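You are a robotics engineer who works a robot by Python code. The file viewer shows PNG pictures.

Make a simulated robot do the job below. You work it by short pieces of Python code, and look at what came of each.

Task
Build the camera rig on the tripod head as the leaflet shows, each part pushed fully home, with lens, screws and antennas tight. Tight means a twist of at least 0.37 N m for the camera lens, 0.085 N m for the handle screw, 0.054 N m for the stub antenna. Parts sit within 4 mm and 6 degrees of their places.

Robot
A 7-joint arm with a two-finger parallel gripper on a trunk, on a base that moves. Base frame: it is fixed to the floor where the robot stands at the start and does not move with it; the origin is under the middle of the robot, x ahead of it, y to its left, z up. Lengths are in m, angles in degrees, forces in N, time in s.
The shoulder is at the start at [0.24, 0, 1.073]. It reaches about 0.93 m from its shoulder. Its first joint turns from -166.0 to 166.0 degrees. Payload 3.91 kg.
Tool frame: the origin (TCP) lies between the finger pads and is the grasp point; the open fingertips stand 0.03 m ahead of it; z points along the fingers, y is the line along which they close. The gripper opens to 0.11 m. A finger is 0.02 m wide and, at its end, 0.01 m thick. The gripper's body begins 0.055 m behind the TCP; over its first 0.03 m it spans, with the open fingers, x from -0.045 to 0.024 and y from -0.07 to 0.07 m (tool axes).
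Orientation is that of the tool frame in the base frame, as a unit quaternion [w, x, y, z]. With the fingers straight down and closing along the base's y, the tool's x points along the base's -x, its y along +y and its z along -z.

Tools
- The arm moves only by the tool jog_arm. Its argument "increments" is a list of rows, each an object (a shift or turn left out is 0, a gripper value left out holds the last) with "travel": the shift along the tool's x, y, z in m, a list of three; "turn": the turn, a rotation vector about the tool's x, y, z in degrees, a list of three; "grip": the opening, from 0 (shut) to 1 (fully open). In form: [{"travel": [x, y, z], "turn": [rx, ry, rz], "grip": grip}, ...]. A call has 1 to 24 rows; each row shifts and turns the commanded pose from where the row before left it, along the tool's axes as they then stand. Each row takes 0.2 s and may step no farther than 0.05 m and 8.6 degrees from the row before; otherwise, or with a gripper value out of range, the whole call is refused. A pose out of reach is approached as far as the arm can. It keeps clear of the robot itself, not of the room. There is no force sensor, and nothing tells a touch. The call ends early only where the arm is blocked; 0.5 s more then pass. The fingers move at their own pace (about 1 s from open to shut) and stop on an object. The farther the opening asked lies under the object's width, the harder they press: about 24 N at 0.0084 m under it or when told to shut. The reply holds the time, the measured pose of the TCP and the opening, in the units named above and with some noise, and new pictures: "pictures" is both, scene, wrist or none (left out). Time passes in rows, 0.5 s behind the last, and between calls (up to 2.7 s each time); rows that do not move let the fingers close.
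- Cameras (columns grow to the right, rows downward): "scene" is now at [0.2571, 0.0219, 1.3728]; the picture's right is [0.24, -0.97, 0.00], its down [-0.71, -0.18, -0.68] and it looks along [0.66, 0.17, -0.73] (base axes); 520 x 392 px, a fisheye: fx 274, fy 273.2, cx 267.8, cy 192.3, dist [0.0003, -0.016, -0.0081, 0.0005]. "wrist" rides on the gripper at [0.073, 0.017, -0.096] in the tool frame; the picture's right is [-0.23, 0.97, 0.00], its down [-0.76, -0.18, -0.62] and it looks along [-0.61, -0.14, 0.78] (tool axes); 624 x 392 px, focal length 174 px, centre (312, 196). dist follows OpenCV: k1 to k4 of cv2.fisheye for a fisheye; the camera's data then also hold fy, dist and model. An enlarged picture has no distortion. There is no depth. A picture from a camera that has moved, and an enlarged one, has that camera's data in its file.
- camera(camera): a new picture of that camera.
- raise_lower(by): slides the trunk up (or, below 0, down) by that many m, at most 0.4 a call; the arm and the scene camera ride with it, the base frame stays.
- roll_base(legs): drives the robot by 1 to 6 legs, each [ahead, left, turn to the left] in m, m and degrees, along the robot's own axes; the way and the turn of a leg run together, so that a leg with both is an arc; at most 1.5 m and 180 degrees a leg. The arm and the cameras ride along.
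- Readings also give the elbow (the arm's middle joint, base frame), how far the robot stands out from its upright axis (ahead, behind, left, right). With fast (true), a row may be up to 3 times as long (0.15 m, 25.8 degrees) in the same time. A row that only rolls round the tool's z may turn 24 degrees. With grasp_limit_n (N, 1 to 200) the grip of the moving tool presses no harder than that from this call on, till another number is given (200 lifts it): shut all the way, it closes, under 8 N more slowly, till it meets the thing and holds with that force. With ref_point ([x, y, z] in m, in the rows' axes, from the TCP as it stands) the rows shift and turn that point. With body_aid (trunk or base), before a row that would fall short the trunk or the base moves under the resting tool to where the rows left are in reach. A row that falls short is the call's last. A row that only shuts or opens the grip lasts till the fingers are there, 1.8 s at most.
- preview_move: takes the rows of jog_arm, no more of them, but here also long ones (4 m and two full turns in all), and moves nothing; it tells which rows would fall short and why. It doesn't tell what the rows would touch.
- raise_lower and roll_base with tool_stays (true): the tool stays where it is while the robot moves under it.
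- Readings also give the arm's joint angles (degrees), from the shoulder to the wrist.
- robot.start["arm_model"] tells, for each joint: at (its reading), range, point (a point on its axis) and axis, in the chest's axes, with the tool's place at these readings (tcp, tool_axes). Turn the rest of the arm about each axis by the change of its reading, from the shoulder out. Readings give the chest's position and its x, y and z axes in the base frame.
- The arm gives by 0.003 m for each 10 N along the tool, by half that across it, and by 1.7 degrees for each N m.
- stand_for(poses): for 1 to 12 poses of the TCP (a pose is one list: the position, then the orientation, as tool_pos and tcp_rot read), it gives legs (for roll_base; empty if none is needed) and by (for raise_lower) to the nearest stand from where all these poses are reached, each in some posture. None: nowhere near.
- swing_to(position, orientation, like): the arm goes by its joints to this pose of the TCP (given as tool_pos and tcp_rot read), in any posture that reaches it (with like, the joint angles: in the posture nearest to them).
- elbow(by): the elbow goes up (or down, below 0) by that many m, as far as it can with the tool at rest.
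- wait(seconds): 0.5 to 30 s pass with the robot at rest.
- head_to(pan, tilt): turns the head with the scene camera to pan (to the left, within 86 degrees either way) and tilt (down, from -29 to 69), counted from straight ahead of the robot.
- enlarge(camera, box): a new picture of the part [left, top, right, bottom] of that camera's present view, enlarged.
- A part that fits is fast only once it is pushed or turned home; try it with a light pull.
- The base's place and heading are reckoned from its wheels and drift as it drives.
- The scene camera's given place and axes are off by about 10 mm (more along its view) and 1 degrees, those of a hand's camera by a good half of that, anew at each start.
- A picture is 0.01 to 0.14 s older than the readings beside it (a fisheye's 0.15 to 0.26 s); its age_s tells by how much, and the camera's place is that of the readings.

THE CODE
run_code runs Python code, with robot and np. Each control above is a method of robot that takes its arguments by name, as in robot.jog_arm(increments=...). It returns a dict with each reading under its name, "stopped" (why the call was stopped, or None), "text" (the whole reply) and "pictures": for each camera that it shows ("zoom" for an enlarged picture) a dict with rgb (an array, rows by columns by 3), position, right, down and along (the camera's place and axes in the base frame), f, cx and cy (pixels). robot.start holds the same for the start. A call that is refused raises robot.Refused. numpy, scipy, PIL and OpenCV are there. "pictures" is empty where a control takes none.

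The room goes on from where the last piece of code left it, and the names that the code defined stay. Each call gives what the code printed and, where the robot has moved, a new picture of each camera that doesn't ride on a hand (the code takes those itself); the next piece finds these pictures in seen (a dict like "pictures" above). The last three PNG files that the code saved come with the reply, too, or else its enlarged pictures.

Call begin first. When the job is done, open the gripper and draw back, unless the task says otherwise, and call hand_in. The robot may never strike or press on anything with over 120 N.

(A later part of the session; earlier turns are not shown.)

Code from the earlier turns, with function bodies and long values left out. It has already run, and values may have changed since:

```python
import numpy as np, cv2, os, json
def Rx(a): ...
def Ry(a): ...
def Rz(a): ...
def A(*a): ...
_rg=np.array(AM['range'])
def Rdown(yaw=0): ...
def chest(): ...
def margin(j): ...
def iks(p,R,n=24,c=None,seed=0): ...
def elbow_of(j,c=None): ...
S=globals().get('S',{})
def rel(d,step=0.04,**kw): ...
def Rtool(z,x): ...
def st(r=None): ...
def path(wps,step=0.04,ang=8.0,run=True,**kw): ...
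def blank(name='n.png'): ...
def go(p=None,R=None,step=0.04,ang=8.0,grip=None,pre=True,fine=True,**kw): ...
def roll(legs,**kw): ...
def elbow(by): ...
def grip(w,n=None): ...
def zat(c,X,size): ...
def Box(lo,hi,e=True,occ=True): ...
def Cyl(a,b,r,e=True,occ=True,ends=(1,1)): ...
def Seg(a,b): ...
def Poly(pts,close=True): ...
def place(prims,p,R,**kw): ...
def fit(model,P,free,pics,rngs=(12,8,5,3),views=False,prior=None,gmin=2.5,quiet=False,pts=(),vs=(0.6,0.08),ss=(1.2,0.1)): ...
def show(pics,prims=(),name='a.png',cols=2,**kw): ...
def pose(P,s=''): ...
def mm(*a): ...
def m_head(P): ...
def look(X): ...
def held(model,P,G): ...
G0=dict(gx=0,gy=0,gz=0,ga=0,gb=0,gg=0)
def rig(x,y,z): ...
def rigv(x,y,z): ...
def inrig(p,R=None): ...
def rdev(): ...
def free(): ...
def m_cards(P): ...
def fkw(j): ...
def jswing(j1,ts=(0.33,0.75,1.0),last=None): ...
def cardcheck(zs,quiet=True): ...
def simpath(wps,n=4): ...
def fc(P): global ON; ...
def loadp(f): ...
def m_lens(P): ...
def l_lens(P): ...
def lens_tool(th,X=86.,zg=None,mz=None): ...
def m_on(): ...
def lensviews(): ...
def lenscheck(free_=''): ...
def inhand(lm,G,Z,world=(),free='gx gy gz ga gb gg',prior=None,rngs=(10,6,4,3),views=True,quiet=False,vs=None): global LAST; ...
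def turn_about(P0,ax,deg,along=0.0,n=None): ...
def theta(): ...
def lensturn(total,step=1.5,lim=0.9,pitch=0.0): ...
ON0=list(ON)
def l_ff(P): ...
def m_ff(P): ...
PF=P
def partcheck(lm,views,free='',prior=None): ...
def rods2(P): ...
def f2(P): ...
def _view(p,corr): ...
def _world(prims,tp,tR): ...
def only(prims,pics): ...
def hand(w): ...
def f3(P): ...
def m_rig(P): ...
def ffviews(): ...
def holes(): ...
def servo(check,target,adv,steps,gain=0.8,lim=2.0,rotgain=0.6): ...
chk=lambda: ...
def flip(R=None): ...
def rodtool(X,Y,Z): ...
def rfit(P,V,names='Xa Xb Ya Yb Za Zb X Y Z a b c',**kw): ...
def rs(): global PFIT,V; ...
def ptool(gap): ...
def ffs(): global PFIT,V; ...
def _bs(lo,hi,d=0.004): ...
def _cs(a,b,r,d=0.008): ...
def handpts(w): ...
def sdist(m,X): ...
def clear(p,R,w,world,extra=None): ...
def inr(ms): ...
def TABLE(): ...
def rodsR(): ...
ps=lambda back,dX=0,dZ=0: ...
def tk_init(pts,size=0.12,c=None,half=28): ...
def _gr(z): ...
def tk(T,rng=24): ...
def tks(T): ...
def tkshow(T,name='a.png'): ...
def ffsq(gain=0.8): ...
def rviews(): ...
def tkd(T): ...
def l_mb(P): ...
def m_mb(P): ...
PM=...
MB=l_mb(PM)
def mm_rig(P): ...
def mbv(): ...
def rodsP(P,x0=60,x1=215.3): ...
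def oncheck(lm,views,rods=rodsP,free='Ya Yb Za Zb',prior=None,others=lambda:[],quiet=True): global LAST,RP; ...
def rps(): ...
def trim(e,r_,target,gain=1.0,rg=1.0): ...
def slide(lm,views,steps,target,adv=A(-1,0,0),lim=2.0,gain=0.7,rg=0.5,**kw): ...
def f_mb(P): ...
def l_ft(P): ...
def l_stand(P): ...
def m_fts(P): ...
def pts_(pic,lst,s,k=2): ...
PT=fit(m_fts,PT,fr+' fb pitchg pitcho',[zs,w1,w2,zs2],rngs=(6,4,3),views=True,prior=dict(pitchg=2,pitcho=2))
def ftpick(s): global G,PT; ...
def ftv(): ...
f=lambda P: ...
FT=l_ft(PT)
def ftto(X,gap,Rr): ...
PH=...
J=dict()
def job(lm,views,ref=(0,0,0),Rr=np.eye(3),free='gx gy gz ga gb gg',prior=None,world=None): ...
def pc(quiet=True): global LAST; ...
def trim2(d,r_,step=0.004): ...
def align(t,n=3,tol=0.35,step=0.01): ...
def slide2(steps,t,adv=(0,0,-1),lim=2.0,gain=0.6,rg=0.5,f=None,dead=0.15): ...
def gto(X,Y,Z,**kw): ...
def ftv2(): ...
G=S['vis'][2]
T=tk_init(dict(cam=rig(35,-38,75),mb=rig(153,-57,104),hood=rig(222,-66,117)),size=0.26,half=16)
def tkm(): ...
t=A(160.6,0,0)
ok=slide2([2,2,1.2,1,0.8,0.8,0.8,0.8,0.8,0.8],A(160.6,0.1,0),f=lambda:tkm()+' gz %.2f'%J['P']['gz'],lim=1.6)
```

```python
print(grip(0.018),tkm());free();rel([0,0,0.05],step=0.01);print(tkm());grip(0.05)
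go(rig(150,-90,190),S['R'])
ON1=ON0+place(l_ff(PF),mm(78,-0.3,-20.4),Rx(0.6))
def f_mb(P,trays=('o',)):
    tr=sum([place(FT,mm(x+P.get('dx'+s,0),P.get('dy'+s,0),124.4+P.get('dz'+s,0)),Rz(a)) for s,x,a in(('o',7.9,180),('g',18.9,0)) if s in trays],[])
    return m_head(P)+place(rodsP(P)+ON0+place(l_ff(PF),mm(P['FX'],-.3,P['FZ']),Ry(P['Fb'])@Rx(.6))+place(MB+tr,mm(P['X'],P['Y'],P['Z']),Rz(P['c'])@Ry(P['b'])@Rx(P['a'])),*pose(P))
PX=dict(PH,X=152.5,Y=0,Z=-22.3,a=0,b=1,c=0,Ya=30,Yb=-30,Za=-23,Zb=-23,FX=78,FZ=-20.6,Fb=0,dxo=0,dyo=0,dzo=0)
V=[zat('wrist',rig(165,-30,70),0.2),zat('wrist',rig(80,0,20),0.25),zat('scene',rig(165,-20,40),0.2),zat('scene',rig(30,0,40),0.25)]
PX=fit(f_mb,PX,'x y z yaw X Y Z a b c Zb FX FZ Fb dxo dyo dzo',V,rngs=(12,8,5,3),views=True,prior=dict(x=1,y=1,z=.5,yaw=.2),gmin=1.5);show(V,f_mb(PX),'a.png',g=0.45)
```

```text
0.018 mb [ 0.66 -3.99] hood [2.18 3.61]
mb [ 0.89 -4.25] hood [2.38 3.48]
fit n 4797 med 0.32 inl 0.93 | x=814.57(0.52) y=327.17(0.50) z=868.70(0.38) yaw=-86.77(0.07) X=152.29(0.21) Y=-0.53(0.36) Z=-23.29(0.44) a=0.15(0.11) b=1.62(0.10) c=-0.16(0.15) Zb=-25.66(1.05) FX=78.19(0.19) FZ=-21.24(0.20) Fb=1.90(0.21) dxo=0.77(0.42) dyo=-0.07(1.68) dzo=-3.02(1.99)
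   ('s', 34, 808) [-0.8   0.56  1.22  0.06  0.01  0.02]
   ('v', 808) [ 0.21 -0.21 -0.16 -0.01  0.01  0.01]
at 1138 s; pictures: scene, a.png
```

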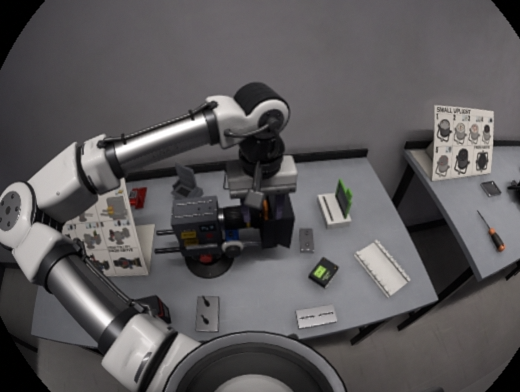

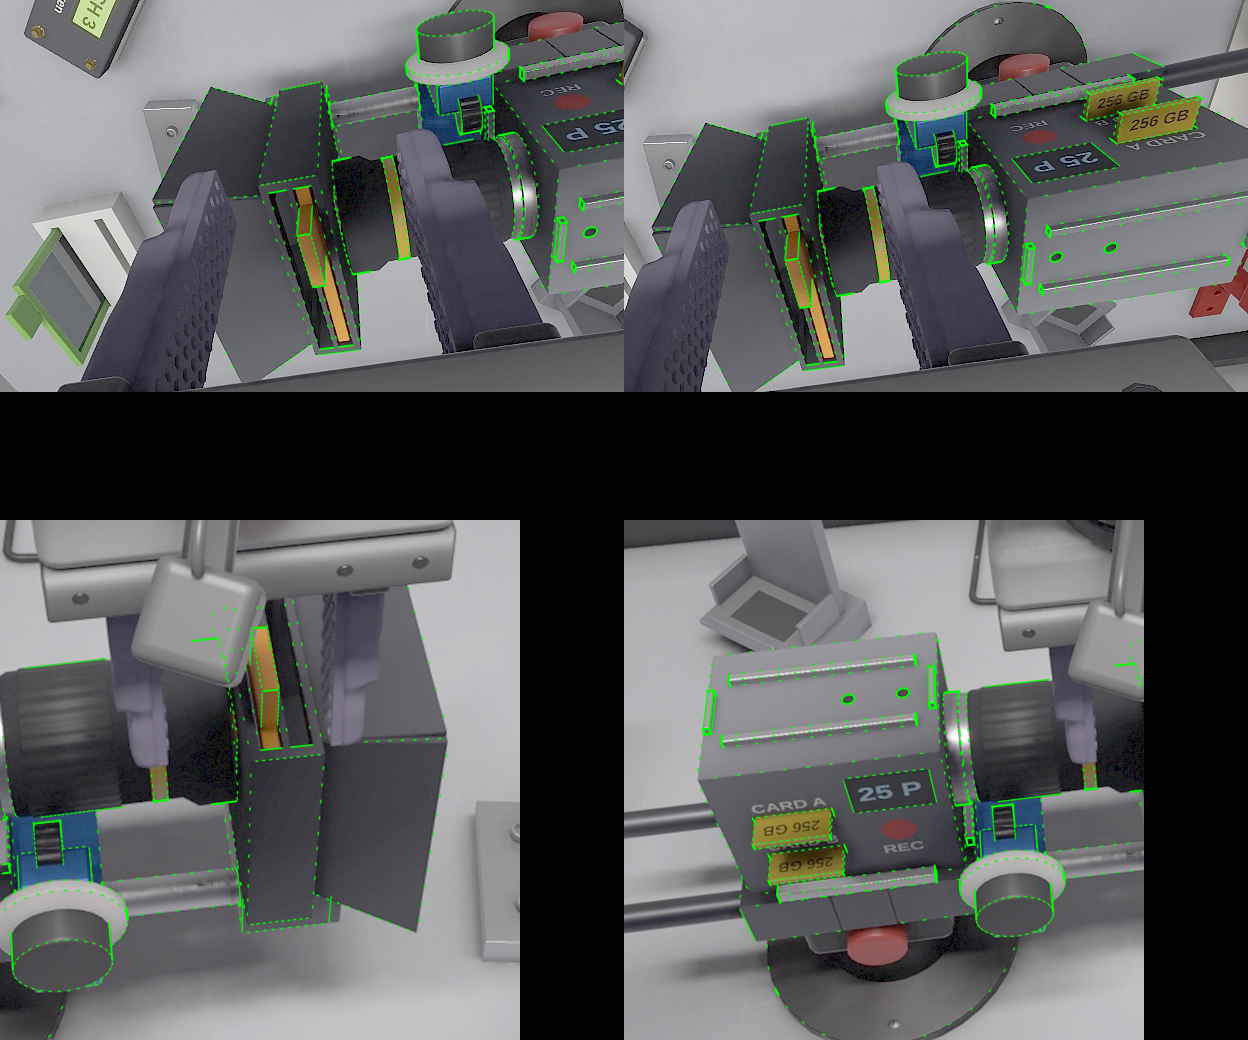

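```python
PH.update({k:PX[k] for k in('x','y','z','yaw')});hp,hR=pose(PH)
path([(A(0.78,0.12,1.10),None),(A(0.88,-0.06,1.05),Rdown(-60))]);look(A(.92,0.0,.85))
if S['r']['elbow'][2]<1.15: elbow(0.1)
ftpick('g')
G2,tp,tR=inhand(FT,G,ftv(),place(l_stand(PT),*pose(PT,'s')),prior=dict(ga=.6,gg=.6));show(*LAST,'a.png')
```

```text
[0.9987 0.0514 0.    ]
fit n 433 med 0.35 inl 0.9 | xg=943.19(0.35) yg=-97.88(0.22) zg=858.24(0.35) yawg=92.96(0.21) pitchg=0.07(0.25)
   ('s', 35, 812) [ 0.26  0.12  0.42 -0.01 -0.05  0.03]
   ('v', 812) [-0.81  0.03  0.27  0.01  0.03  0.02]
t 1151.0 p [ 0.9152 -0.0993  0.8937] z [ 0.    -0.001 -1.   ] y [ 0.052 -0.999  0.001] w 0.0242 j [ -9  84  91  76 -84 -87 109] elb [0.75 0.22 1.12] 
0.012 0.0059
fit n 340 med 0.32 inl 0.96 | gx=-0.09(0.18) gy=-0.11(0.17) gz=-0.52(0.47) ga=0.32(0.25) gb=-0.05(0.29) gg=-0.07(0.22)
   ('s', 35, 814) [ 0.52  0.09  0.57 -0.01 -0.02  0.03]
   ('v', 814) [-0.52 -0.5   0.05 -0.02  0.01  0.01]
part (array([432.68, 103.86,  -9.9 ]), array([  0.25,  -0.03, 179.53]))
at 1154 s; pictures: scene, a.png
```

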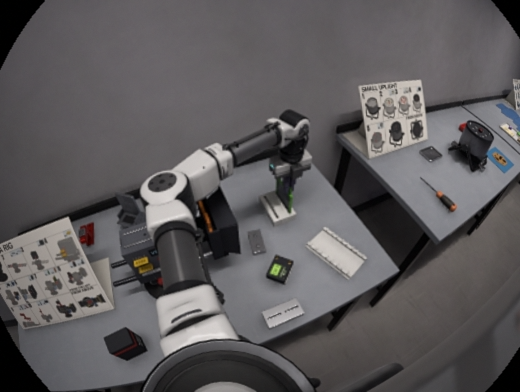

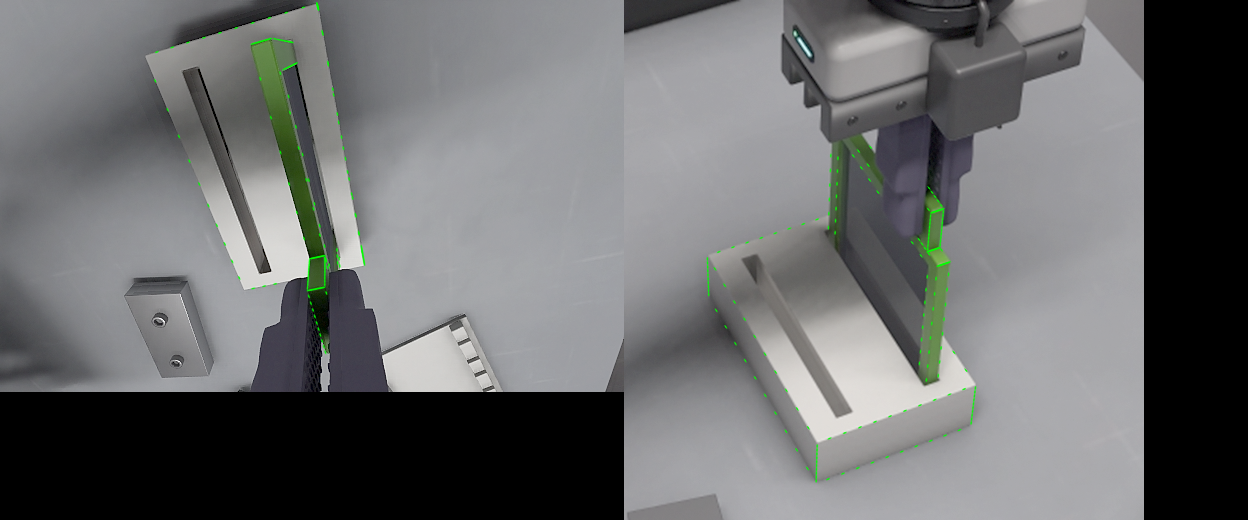

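```python
G=G2
rel([0,0,0.012],step=0.004);rel([0,0,0.025],step=0.005);rel([0,0,0.1],step=0.02);elbow(0.12)
go(A(0.92,-0.05,1.17));go(A(0.90,0.0,1.17),Rdown(-87))
Z=ftv();G,_,_=inhand(FT,G,Z,prior=dict(gx=1,gy=.4,gz=1,ga=.6,gb=1,gg=.6))
def boxf(): return A(PX['X'],PX['Y'],PX['Z']),Rz(PX['c'])@Ry(PX['b'])@Rx(PX['a'])
pb,Rb=boxf()
def ftv2(): return [zat('wrist',rig(172,-30,104),0.1),zat('wrist',rig(140,0,104),0.2),zat('scene',rig(165,0,135),0.2)]
job(FT,ftv2,(0,0,-PT['H']),Rb,world=lambda:f_mb(PX))
go(A(0.87,0.08,1.18),Rdown(3));look(rig(160,0,110));gto(*(pb+Rb@A(18.9,0,124.4+45)),step=0.03);st()
V=[zat('wrist',rig(130,0,100),0.2),zat('wrist',rig(170,0,100),0.14),zat('scene',rig(160,0,120),0.2),zat('scene',rig(60,0,60),0.25)]
PX=fit(lambda P:f_mb(P)+held(FT,P,G),dict(PX,**G0),'x y z yaw X Y Z a b c dxo dyo dzo',V,rngs=(12,8,4,3),prior=dict(z=.7,yaw=.3,Y=.5,Z=.5),views=True,gmin=1.5)
PH.update({k:PX[k] for k in('x','y','z','yaw')});hp,hR=pose(PH);show(V,f_mb(PX)+held(FT,G0,G),'a.png',g=0.45)
```

```text
fit n 276 med 0.49 inl 0.91 | gx=0.01(0.18) gy=-0.02(0.19) gz=0.14(0.52) ga=-0.43(0.16) gb=-0.17(0.17) gg=-0.19(0.25)
   ('s', 35, 822) [-0.78  0.83  2.68 -0.02 -0.02  0.01]
   ('v', 822) [ 0.12 -0.13 -0.43  0.01 -0.03  0.01]
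part (array([303.3 ,  66.09, 265.64]), array([  0.08,   0.05, -89.66]))
t 1172.5 p [0.851  0.1494 1.1527] z [-0.003  0.027 -1.   ] y [-0.05   0.998  0.027] w 0.0058 j [ -49  114   77  101 -116  -99  -60] elb [0.63 0.42 1.3 ] 
fit n 4611 med 0.4 inl 0.88 | x=816.15(0.61) y=326.47(0.59) z=868.76(0.46) yaw=-86.72(0.07) X=152.44(0.25) Y=-0.74(0.25) Z=-23.18(0.23) a=0.12(0.12) b=1.53(0.12) c=-0.38(0.11) dxo=0.63(0.16) dyo=-1.18(0.19) dzo=-1.72(0.41)
   ('s', 36, 826) [ 0.72  0.46  1.05  0.02 -0.01 -0.03]
   ('v', 826) [-0.18 -0.11 -0.3   0.1  -0.    0.04]
at 1173 s; pictures: scene, a.png
```

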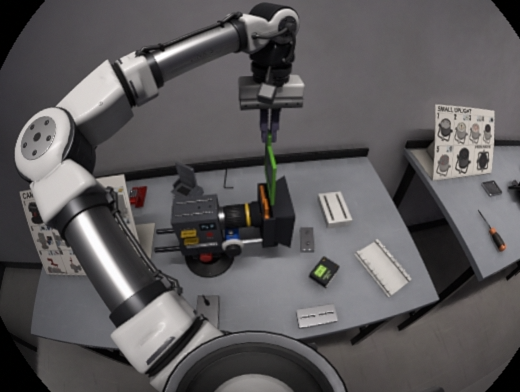

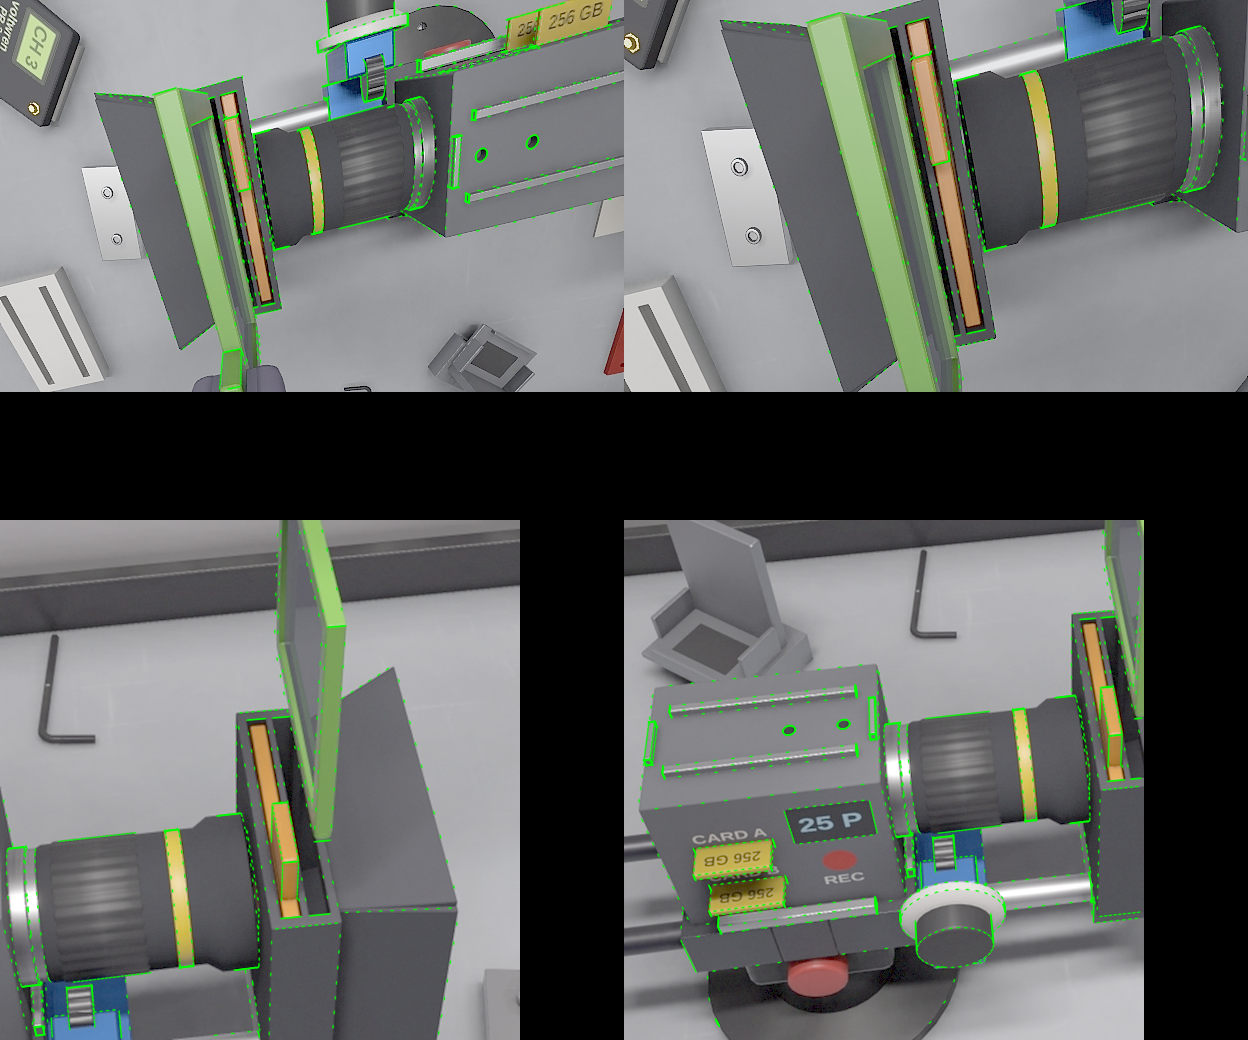

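```python
pb,Rb=boxf();J['Rr']=Rb;dn=Rb@A(0,0,-1);mouth=pb+Rb@A(18.9,0,124.4)
pc();G=S['vis'][2];gto(*(mouth-dn*8),step=0.01);align(mouth-dn*4.5,n=2)
T=tk_init(dict(cam=rig(35,-38,75),mb=rig(153,-57,-8),hood=rig(225,-66,113)),size=0.26,half=16)
ok=slide2([1.5,1.5,1.5,1.5,2,4],mouth,dn,f=tkm,lim=2.0)
if ok: ok=slide2([8,10,10,12,12,12,12,8,5,3,2],mouth,dn,f=tkm,lim=2.5)
show(*LAST,'a.png',g=0.45)
```

```text
at [172.91  -1.25 107.29] rot [ 0.03  0.09 -0.27]
  at [174.24  -1.22 105.38] rot [ 0.05  0.15 -0.19]
  at [175.51  -0.4  104.83] rot [ 0.04 -0.18  0.13]
  at [175.45  -0.37 103.35] rot [ 0.05 -0.09  0.06] lag 0.0 dev [0.5 1.1 0.1] [-0.1 -0.1 -0. ] mb [-0.12 -0.11] hood [-0.13  0.01]
  at [174.28  -1.6  102.03] rot [-0.04 -0.14  0.06] lag 0.2 dev [-0.5 -1.  -0.3] [ 0.  -0.2 -0.1] mb [-0.38 -0.32] hood [-0.57  0.1 ]
  at [174.83  -1.55  99.79] rot [-0.06 -0.11  0.11] lag -0.5 dev [-0.9 -1.1 -1.1] [ 0.  -0.1 -0. ] mb [-0.37 -0.31] hood [-0.47  0.35]
  at [174.74  -0.45  98.36] rot [-0.04 -0.1   0.09] lag -0.5 dev [-1.   0.  -0.4] [-0.1 -0.2  0.1] mb [-0.36 -0.3 ] hood [-0.52  0.16]
  at [174.73  -0.37  96.94] rot [ 0.02 -0.09  0.08] lag 0.1 dev [-1.1  0.6  0.4] [-0.1 -0.1 -0. ] mb [-0.35 -0.3 ] hood [-0.53  0.14]
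  at [174.59  -1.23  92.64] rot [ 0.01 -0.11  0.08] lag -0.2 dev [ 0.1  0.8 -0. ] [-0.1 -0.1 -0. ] mb [-0.35 -0.3 ] hood [-0.5   0.15]
  at [174.72  -0.09  84.76] rot [ 0.02 -0.11  0.07] lag 0.1 dev [-0.   1.7 -0.3] [-0.1 -0.1 -0. ] mb [-0.35 -0.31] hood [-0.5   0.14]
  at [174.27  -1.17  74.63] rot [ 0.07 -0.14  0.13] lag -0.0 dev [ 0.1  1.5 -0.4] [ 0.1 -0.2 -0.1] mb [-0.35 -0.29] hood [-0.46  0.44]
  at [174.34  -1.13  64.93] rot [ 0.06 -0.15  0.08] lag 0.3 dev [0.9 0.4 0.6] [-0.  -0.2 -0. ] mb [-0.35 -0.25] hood [-0.48  0.22]
  at [172.85  -1.33  52.73] rot [-0.01 -0.28  0.16] lag 0.1 dev [-1.1  0.2  0. ] [ 0.  -0.1  0. ] mb [-0.34 -0.14] hood [-0.67  0.52]
  at [172.82  -0.08  40.55] rot [ 0.1  -0.09  0.17] lag -0.1 dev [-0.   0.8 -0.5] [-0.1 -0.3  0.1] mb [-0.28 -0.05] hood [-0.36  0.35]
  at [172.93  -0.77  29.13] rot [ 0.03 -0.13  0.19] lag 0.5 dev [-0.1  1.1 -0.1] [ 0.  -0.3  0.2] mb [-0.27 -0.06] hood [-0.32  0.32]
  at [171.15  -1.64  15.48] rot [0.28 0.23 0.25] lag -1.2 dev [-0.7 -0.  -2.1] [-0.2  0.   0.2] mb [-0.19  0.54] hood [-0.39  1.6 ]
  at [172.01  -0.65   8.2 ] rot [-0.13  0.01 -0.06] lag -0.5 dev [-0.8  0.9  0.4] [-0.2 -0.  -0.2] mb [-0.23  0.62] hood [-0.18  1.29]
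  at [172.12  -1.82   3.21] rot [ 0.07 -0.03 -0.21] lag -0.5 dev [-0.9 -1.3 -0.9] [-0.2 -0.1 -0. ] mb [-0.24  0.63] hood [-0.15  1.42]
  at [171.91  -1.59   0.61] rot [-0.04  0.03 -0.12] lag -0.1 dev [ 0.3 -1.  -0.6] [-0.3 -0.  -0.2] mb [-0.22  0.66] hood [-0.15  1.32]
  at [172.37  -1.47  -2.1 ] rot [-0.01  0.07 -0.06] lag -0.8 dev [ 1.2 -1.1 -0.6] [-0.2  0.1 -0.1] mb [-0.25  0.67] hood [-0.12  1.27]
at 1193 s; pictures: scene, a.png
```

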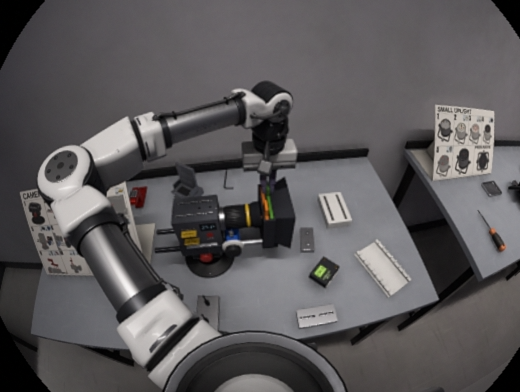

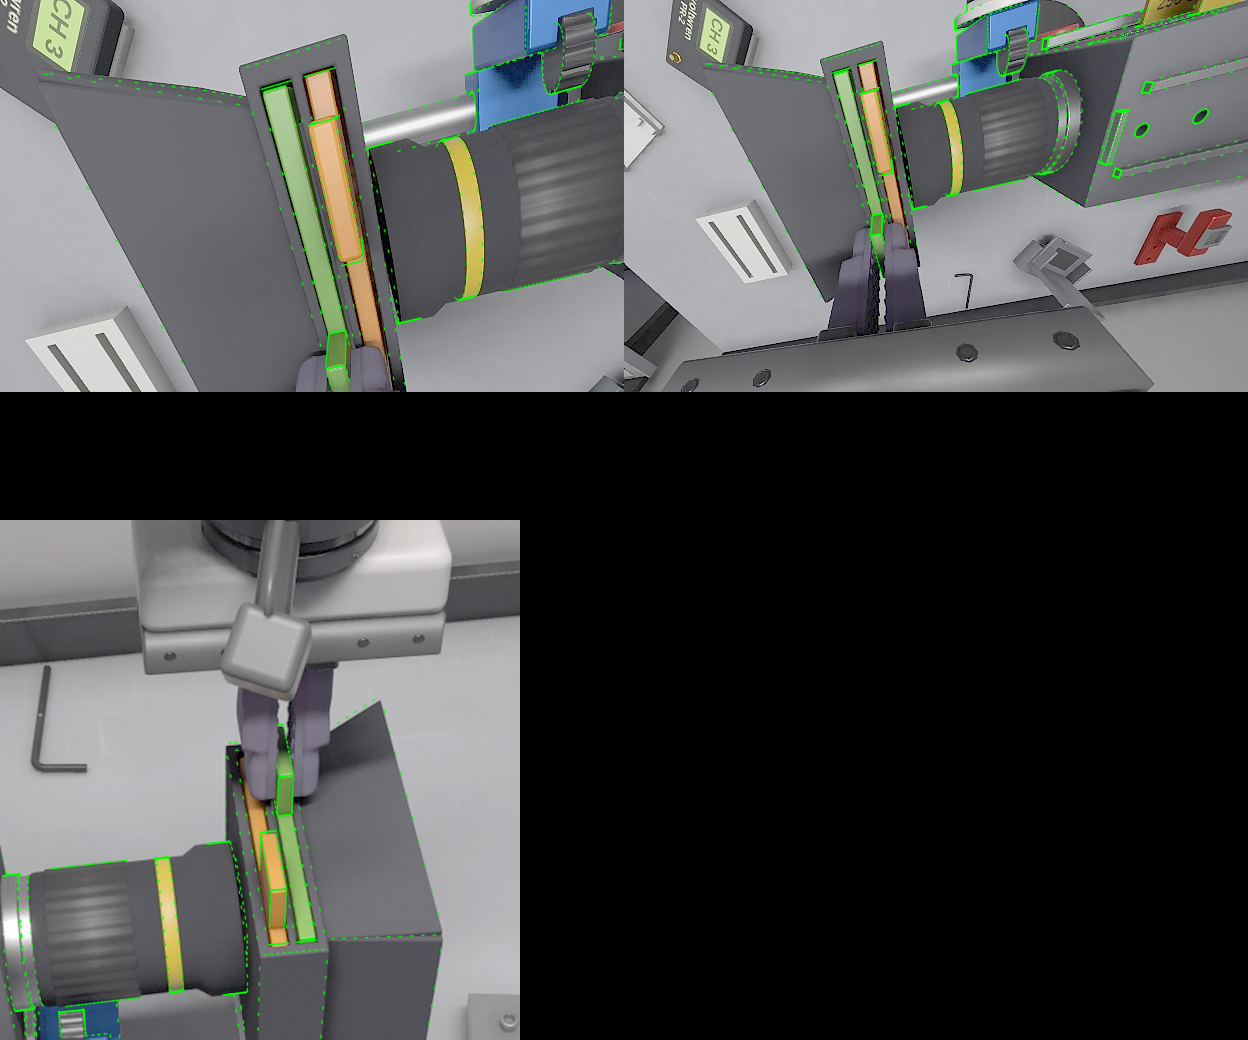

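```python
T=tk_init(dict(cam=rig(35,-38,75),mb=rig(153,-57,-8),hood=rig(225,-66,113),gr=rig(175,-52,100)),size=0.26,half=12)
def tkm():
    t=tk(T);return ' '.join('%s %s'%(k,(v-t['cam']).round(2)) for k,v in t.items() if k!='cam')
J['prior']=dict(gz=2,gb=1.5)
for i in range(9):
    rel(rigv(*dn));e,r_=pc();dv,dr=rdev();print(e,r_,'dev',dv.round(1),dr.round(1),tkm(),'gz %.2f'%(J['P']['gz']))
    if dv[2]>4 or J['P']['gz']<-2: break
up=dv[2];rel(rigv(*(-dn*up)),step=0.002);print('eased',rdev()[0].round(1),tkm())
for i in range(3):
    rel(rigv(*(-dn)));e,r_=pc();print('pull',e,rdev()[0].round(1),tkm())
blank()
```

```text
[172.5   -1.25  -2.21] [ 0.12  0.05 -0.12] dev [ 1.2 -1.   0.2] [-0.2  0.  -0.1] mb [0. 0.] hood [-0.07  0.12] gr [0.07 0.08] gz 0.08
[171.57  -1.28  -4.14] [-0.61  0.07 -0.17] dev [-0.2 -0.2  0.1] [-0.2 -0.  -0.2] mb [ 0.   -0.05] hood [-0.16 -0.02] gr [-0.92 -0.04] gz 1.00
[171.53  -1.02  -5.21] [-0.43  0.05 -0.18] dev [-1.5  1.2 -0.4] [-0.1 -0.  -0.1] mb [ 0.01 -0.11] hood [-0.15 -0.46] gr [-0.96  0.37] gz 1.07
[171.61  -1.16  -5.34] [-0.24 -0.04 -0.39] dev [-1.4  1.2  0.2] [-0.1 -0.  -0.1] mb [ 0.01 -0.13] hood [-0.11 -1.08] gr [-0.97  0.54] gz 0.94
[171.63  -1.54  -5.56] [-0.45 -0.07 -0.39] dev [-0.6  0.2 -0.1] [-0.1 -0.  -0.2] mb [-0.04 -0.02] hood [-0.08 -0.83] gr [-1.   0.8] gz 0.97
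[171.61  -1.3   -5.73] [-0.31 -0.07 -0.41] dev [-0.5  0.2  0.8] [-0.1 -0.  -0.2] mb [-0.08  0.07] hood [-0.02 -0.68] gr [-0.94  0.93] gz 0.90
[171.65  -1.45  -5.83] [-0.37 -0.05 -0.38] dev [-0.3  0.1  1.6] [-0.1 -0.  -0.2] mb [-0.06  0.12] hood [ 0.07 -0.65] gr [-0.88  0.94] gz 0.82
[171.71  -1.46  -5.89] [-0.42 -0.06 -0.38] dev [-0.3  0.1  2.6] [-0.1 -0.  -0.2] mb [-0.06  0.19] hood [ 0.09 -0.58] gr [-0.77  0.99] gz 0.86
[172.13  -1.23  -5.67] [-0.33 -0.08 -0.51] dev [0.4 0.9 4.6] [-0.2 -0.1 -0.1] mb [-0.1  0.1] hood [ 0.02 -1.04] gr [-0.68  0.55] gz 0.92
eased [-0.7  0.8  1.2] mb [ 0.09 -0.24] hood [ 0.04 -1.34] gr [-0.82  0.33]
pull [171.79  -0.53  -5.33] [-0.7  0.8  0.5] mb [ 0.11 -0.26] hood [-0.01 -1.02] gr [-0.74  0.33]
pull [171.66  -1.09  -4.58] [0.1 0.1 0.1] mb [ 0.12 -0.27] hood [-0.02 -0.28] gr [-0.69 -0.05]
pull [171.94   0.06  -3.06] [-0.5 -0.2  0.1] mb [ 0.14 -0.3 ] hood [-0.02 -0.33] gr [-0.64 -0.46]
at 1203 s; pictures: scene, n.png
```

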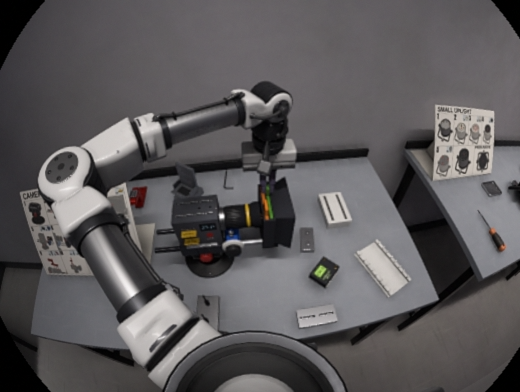

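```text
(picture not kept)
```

```python
rel(rigv(*(dn*4.5)),step=0.002);e,r_=pc();print(e,r_,rdev()[0].round(1),tkm())
print(grip(0.016),tkm());free();rel([0,0,0.05],step=0.01);print(tkm());grip(0.05)
go(rig(150,-90,200),S['R'])
f_mb2=lambda P:f_mb(P,('o','g'))
PX.update(dxg=0,dyg=0,dzg=-2)
V=[zat('wrist',rig(165,-30,70),0.2),zat('wrist',rig(80,0,20),0.25),zat('scene',rig(165,-20,40),0.2),zat('scene',rig(30,0,40),0.25)]
PX=fit(f_mb2,PX,'x y z yaw X Y Z a b c Zb FX FZ Fb dxo dyo dzo dxg dyg dzg',V,rngs=(12,8,5,3),views=True,prior=dict(x=1,y=1,z=.5,yaw=.2,dyo=1,dyg=1),gmin=1.5);show(V,f_mb2(PX),'a.png',g=0.45)
```

```text
[172.1   -0.97  -5.8 ] [-0.16 -0.16 -0.39] [ 0.7 -0.7  2.1] mb [ 0.03 -0.09] hood [ 0.12 -0.58] gr [-0.45  0.9 ]
0.0158 mb [0.19 0.15] hood [ 0.41 -0.26] gr [0.39 1.14]
mb [ 0.15 -0.03] hood [0.1  0.13] gr [0.08 1.56]
fit n 5054 med 0.34 inl 0.92 | x=815.18(0.52) y=326.67(0.50) z=868.55(0.38) yaw=-86.82(0.07) X=152.59(0.20) Y=-1.85(0.35) Z=-23.47(0.45) a=0.10(0.11) b=1.61(0.10) c=-0.23(0.14) Zb=-29.88(1.07) FX=77.80(0.20) FZ=-21.93(0.20) Fb=2.26(0.21) dxo=0.58(0.27) dyo=-1.23(0.84) dzo=-1.84(1.10) dxg=0.61(0.29) dyg=0.05(0.92) dzg=-2.16(0.94)
   ('s', 36, 864) [-0.09  0.32  0.92  0.06  0.01 -0.02]
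   ('v', 864) [ 0.37 -0.15  0.07  0.02 -0.01  0.02]
at 1210 s; pictures: scene, a.png
```

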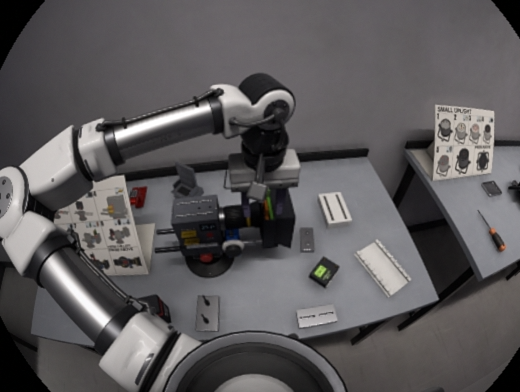

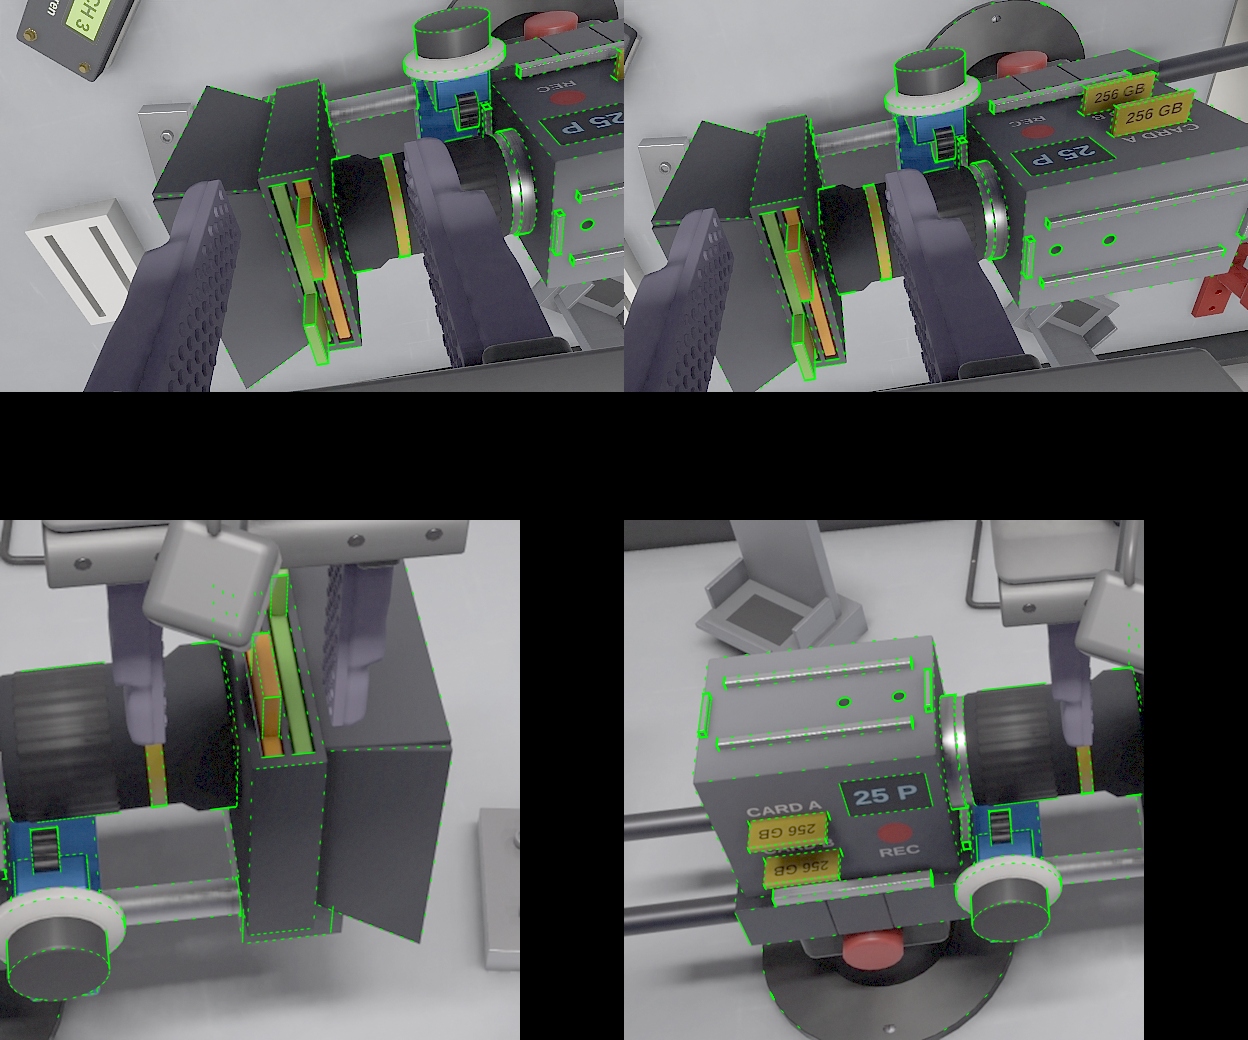

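```python
print(_rg)
PH.update({k:PX[k] for k in('x','y','z','yaw')});hp,hR=pose(PH)
s=np.radians(15);Rf_=Rtool([-np.cos(s),0,-np.sin(s)],[0,0,1]);cor=Rf_@A(10.5,0,30)
pf=lambda X,Y,Z:rig(*(A(X,Y,Z)-cor))
cp,cR=chest()
for dx,dy in[(0,-0.3),(0,-0.45),(0,-0.6),(-0.1,-0.45),(0.1,-0.5)]:
    c=(cp+A(dx,dy,0),cR);print(dx,dy)
    for j in iks(pf(230,0,-20),hR@Rf_,n=16,c=c)[:4]: print('   ',j.round(0),round(margin(j)),elbow_of(j,c).round(2))
print(S['j'],S['r']['robot x, y, heading'])
```

```text
[[-164.  164.]
 [ -66.  124.]
 [-147.  147.]
 [   2.  147.]
 [-164.  164.]
 [-115.  115.]
 [-172.  172.]]
0 -0.3
    [ 65.  44. -92. 100. -66.  63. -75.] 47 [ 0.52 -0.31  0.89]
    [ 64.  37. -86. 100. 107. -70. 108.] 45 [ 0.51 -0.28  0.86]
    [ 50.  18. -56. 100. -91.  90. -69.] 25 [ 0.49 -0.18  0.81]
    [ 21.  12. -20. 100. -99.  99. -70.] 16 [ 0.49 -0.13  0.8 ]
0 -0.45
    [ 43.  38. -83.  98. -80.  53. -65.] 49 [ 0.58 -0.38  0.86]
    [ 43.  37. -83.  98. 100. -54. 115.] 49 [ 0.57 -0.37  0.86]
    [ 28.  20. -54.  98.  83. -72. 116.] 43 [ 0.53 -0.29  0.82]
    [ 23.  18. -46.  98. -99.  75. -64.] 40 [ 0.52 -0.28  0.81]
0 -0.6
    [ 14.  41. -73.  85. -83.  40. -60.] 62 [ 0.63 -0.43  0.88]
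    [  -5.   26.  -37.   85. -103.   59.  -61.] 56 [ 0.57 -0.36  0.84]
    [ 15.  43. -76.  85.  99. -39. 120.] 52 [ 0.64 -0.43  0.89]
    [  15.   68. -104.   85.  -23.   18.  -93.] 43 [ 0.72 -0.46  1.01]
-0.1 -0.45
    [ 27.  47. -72.  75. -65.  56. -77.] 59 [ 0.55 -0.34  0.91]
    [ 29.  62. -94.  75. -37.  44. -89.] 53 [ 0.58 -0.37  0.98]
    [ 23.  41. -61.  75. 104. -62. 106.] 53 [ 0.53 -0.32  0.89]
    [ 14.  34. -42.  75. -87.  71. -73.] 44 [ 0.51 -0.28  0.86]
0.1 -0.5
    [ -33.    1.    7.  112. -113.   77.  -61.] 35 [ 0.53 -0.28  0.79]
    [ 51.  30. -98. 112. -97.  48. -52.] 35 [ 0.63 -0.42  0.83]
    [  41.   60. -111.  112.  -68.   17.  -60.] 35 [ 0.74 -0.48  0.96]
    [ 46.   5. -75. 112.  70. -72. 121.] 35 [ 0.54 -0.3   0.79]
[ -63.6  108.3   75.7  129.4 -113.   -90.5  -71.4] [0.1511, 0.2027, -0.6]
at 1210 s; pictures: none, as the robot has not moved
```

```python
path([(A(0.76,0.12,1.12),None),(A(0.80,-0.05,1.12),Rdown(-87))])
roll([[0,-0.5,0]],tool_stays=True);st();print(S['r']['robot x, y, heading']);look(rig(150,0,40))
Rf=hR@Rf_
wps=[(pf(300,0,140),Rf),(pf(290,0,10),Rf),(pf(230,0,-20),Rf)]
print(path(wps,run=False));simpath(wps)
```

```text
None []
base [0.1488, -0.2872, -0.8]
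t 1225.0 p [ 0.8017 -0.0463  1.121 ] z [-0.003  0.001 -1.   ] y [ 0.999  0.046 -0.003] w 0.0496 j [ -79   91   64  100  -96 -116   63] elb [0.49 0.06 1.17] 
[0.1488, -0.2872, -0.8]
every row is in reach
[ -80.  108.   82.  106.  -93. -102.   61.] 0.0 [0.48 0.04 1.26]
[ -75.  110.   92.  110.  -79. -105.   54.] 0.0 [0.51 0.03 1.27]
[ -67.  112.  105.  112.  -66. -109.   47.] 0.0 [0.55 0.01 1.27]
[ -57.  112.  121.  109.  -56. -115.   39.] 0.0 [ 0.6  -0.02  1.26]
[ -55.  109.  125.  107.  -55. -113.   36.] 0.0 [ 0.61 -0.03  1.24]
[ -53.  106.  128.  105.  -53. -112.   34.] 0.0 [ 0.62 -0.03  1.22]
[ -52.  103.  131.  103.  -52. -111.   32.] 0.0 [ 0.63 -0.03  1.2 ]
[ -51.   99.  132.  100.  -49. -111.   31.] 0.0 [ 0.63 -0.03  1.17]
[ -53.   97.  132.   99.  -46. -110.   33.] 0.0 [ 0.63 -0.02  1.16]
[ -55.   95.  131.   98.  -43. -109.   35.] 0.0 [ 0.62 -0.01  1.15]
[ -58.   93.  130.   96.  -39. -109.   37.] 0.0 [ 0.6  -0.    1.14]
[ -60.   90.  128.   94.  -35. -109.   40.] 0.0 [0.59 0.01 1.12]
at 1227 s; pictures: scene
```

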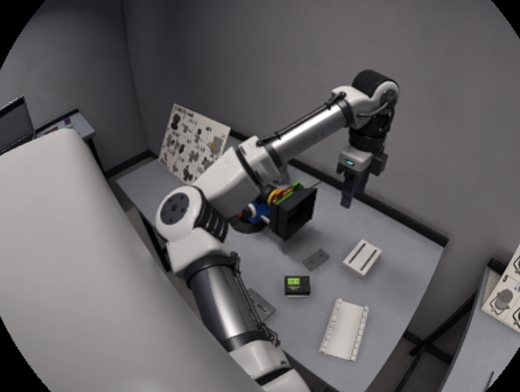

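```python
roll([[0,-0.12,0]],tool_stays=True);look(rig(150,0,40));grip(0.0495)
path([(pf(300,0,140),Rf)]);st();path([(pf(270,0,0),Rf)],step=0.03);st()
V=[zat('wrist',rig(215,0,30),0.26),zat('wrist',rig(215,0,-20),0.12),zat('scene',rig(150,0,30),0.3)]
PX.update(Za=-24.5,Zb=-24.5,Ya=28,Yb=-32)
show(V,f_mb2(PX),'a.png',g=0.45)
```

```text
None []
base [0.142, -0.4094, -0.8]
t 1236.0 p [ 0.8357 -0.0039  1.0076] z [-0.051  0.966 -0.255] y [ 0.999  0.052 -0.   ] w 0.0496 j [ -70  106  116  101  -40 -106   54] elb [ 0.54 -0.1   1.22] 
t 1237.7 p [0.8308 0.0279 0.8648] z [-0.054  0.964 -0.26 ] y [ 0.998  0.056 -0.   ] w 0.0496 j [ -66   92  127   89  -31 -100   48] elb [ 0.56 -0.09  1.13]
at 1238 s; pictures: scene, a.png
```

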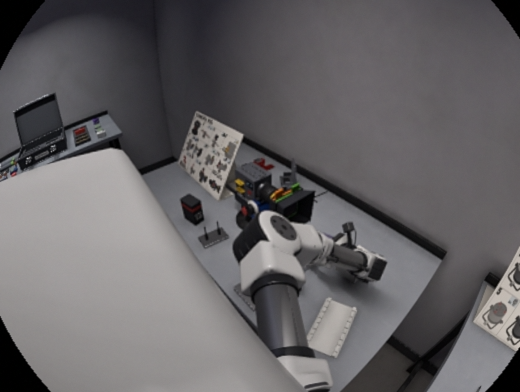

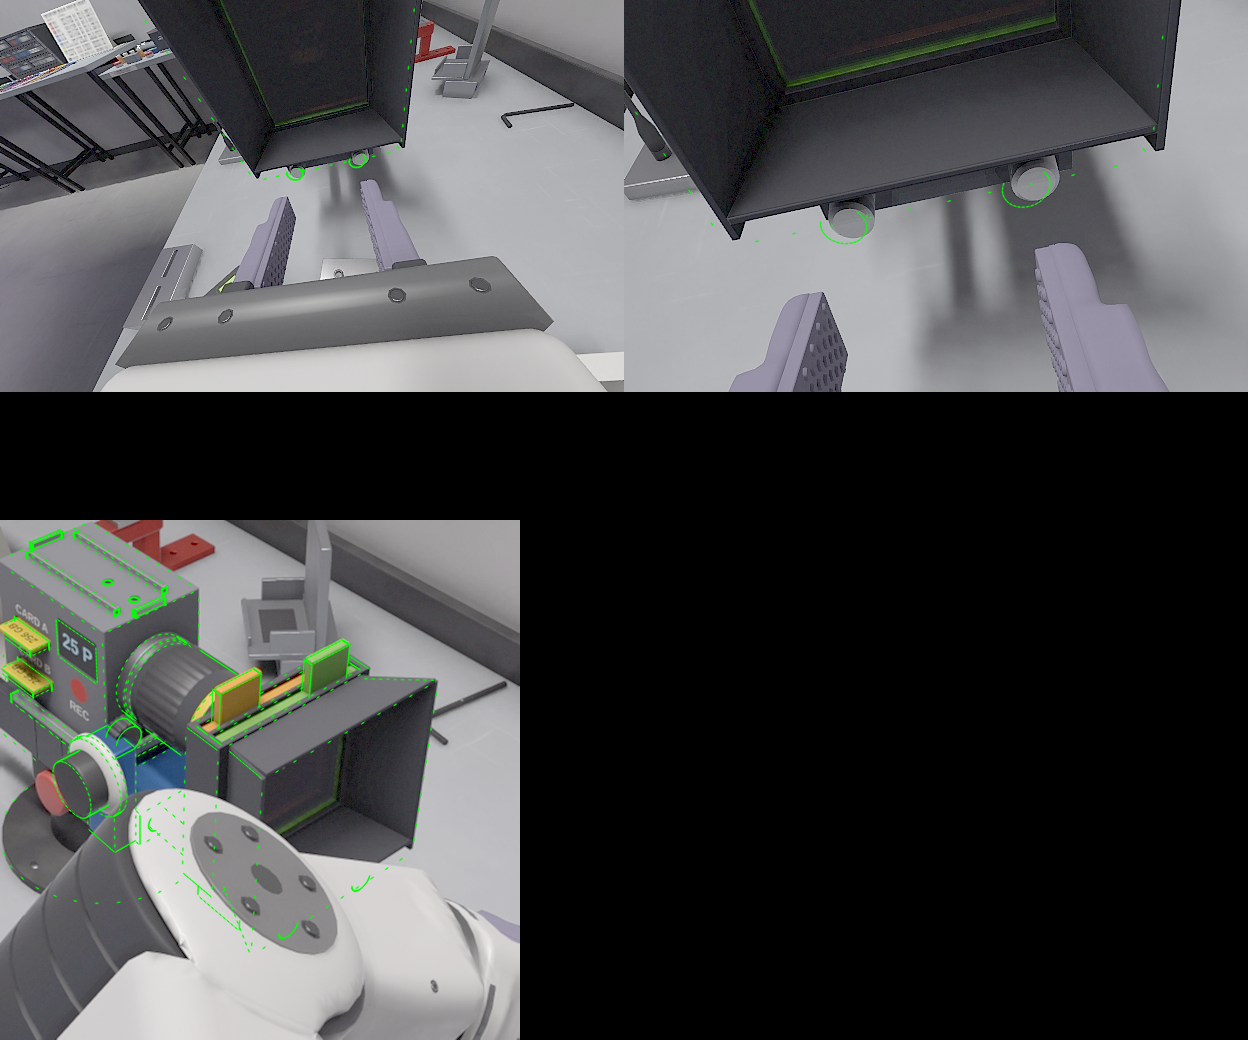

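```python
def l_mb2(P):
    m=[x for x in l_mb(PM) if x['t'] not in('seg',) and x['e']]
    m=l_mb(PM);m=[x for x in m if x['t']!='seg' and x['e']]
    T,X,w,t=PM['T'],PM['Hx'],PM['Hw'],PM['Ht'];b=P['Hb2'];b1=PM['b1'];wv,c=PM['ww']/2,PM['wc']
    for a,b_ in((PM['s0'],PM['s1']),(PM['s2'],PM['s3'])): m+=Poly([mm(a,-PM['sw'],b1),mm(b_,-PM['sw'],b1),mm(b_,PM['sw'],b1),mm(a,PM['sw'],b1)])
    m+=[Seg(mm(X,-w,t),mm(X,w,t)),Seg(mm(X,-w+3,b),mm(X,w-3,b))]+[Seg(mm(X,s*w,P['Hb']),mm(X,s*w,t)) for s in(1,-1)]+[Seg(mm(T,s*PM['Rw'],PM['Rt']),mm(X,s*w,t)) for s in(1,-1)]
    for i in range(8):
        f=lambda a,b:a+(b-a)*i/8
        m.append(Box(mm(T+(X-T)*i/8,-f(PM['Rw'],w),f(PM['Rb']+2,b+1)),mm(T+(X-T)*(i+1)/8-(1 if i==7 else 0),f(PM['Rw'],w),f(PM['Rt'],t)),e=False))
    return m
def f_mb3(P):
    tr=sum([place(FT,mm(x+P['dx'+s],P['dy'+s],122.4),Rz(a)) for s,x,a in(('o',7.9,180),('g',18.9,0))],[])
    r=sum([[Cyl(mm(60,Y+(P['Y'+s]-Y)*.12,-20.2+(P['Z'+s]+20.2)*.12),mm(P['X'+s]-.7,P['Y'+s],P['Z'+s]),0.00745,ends=(0,1))] for s,Y in(('a',30),('b',-30))],[])
    return m_head(P)+place(r+ON0+place(l_ff(PF),mm(P['FX'],-.3,P['FZ']),Ry(P['Fb'])@Rx(.6))+place(l_mb2(P)+tr,mm(P['X'],P['Y'],P['Z']),Rz(P['c'])@Ry(P['b'])@Rx(P['a'])),*pose(P))
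V0=V[:2]
Ro=hR@Rz(-35)@Rf_;path([(rig(290,-90,20),Ro)],step=0.03);st()
V=V0+[zat('wrist',rig(200,-10,-10),0.14),zat('wrist',rig(110,-20,20),0.3),zat('scene',rig(110,0,40),0.26)]
PX.update(Xa=215.5,Xb=215.5,Hb2=12,Hb=7.5)
PX=fit(f_mb3,PX,'x y z yaw',V[2:],rngs=(20,12,8),views=True,prior=dict(z=.5,yaw=.3),gmin=1.5)
PX=fit(f_mb3,PX,'x y z yaw X Y Z a b c Xa Xb Ya Yb Za Zb FX FZ Fb Hb2',V,rngs=(14,10,6,4,3),views=True,prior=dict(x=1,y=1,z=.5,yaw=.2),gmin=1.5);show(V[1:],f_mb3(PX),'a.png',g=0.45)
```

```text
t 1239.3 p [0.7404 0.0305 0.8879] z [ 0.509  0.82  -0.262] y [ 0.85  -0.528 -0.   ] w 0.0496 j [-96 100 131 120   5 -76  52] elb [ 0.38 -0.05  1.18] 
fit n 2757 med 0.53 inl 0.78 | x=817.22(0.66) y=328.32(0.59) z=868.97(0.38) yaw=-86.82(0.07)
   ('s', 40, 870) [-1.41 -0.19  0.78  0.   -0.09  0.06]
   ('v', 870) [ 0.35  0.05 -0.8   0.09  0.02 -0.  ]
fit n 2956 med 0.38 inl 0.9 | x=817.33(0.48) y=327.69(0.54) z=869.05(0.37) yaw=-86.94(0.09) X=152.95(0.53) Y=-1.44(0.29) Z=-23.40(0.33) a=0.11(0.12) b=1.47(0.21) c=-0.33(0.18) Xa=214.02(0.64) Xb=214.80(0.56) Ya=29.08(0.54) Yb=-31.41(0.40) Za=-24.65(0.60) Zb=-24.43(0.56) FX=78.11(0.39) FZ=-21.54(0.22) Fb=1.49(0.37) Hb2=14.62(0.40)
   ('s', 40, 870) [-0.35  0.25  0.63  0.   -0.03  0.04]
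   ('v', 869) [-0.41  0.16 -0.07 -0.    0.    0.01]
   ('v', 870) [ 0.45  0.01 -0.21  0.03  0.03  0.  ]
at 1239 s; pictures: scene, a.png
```

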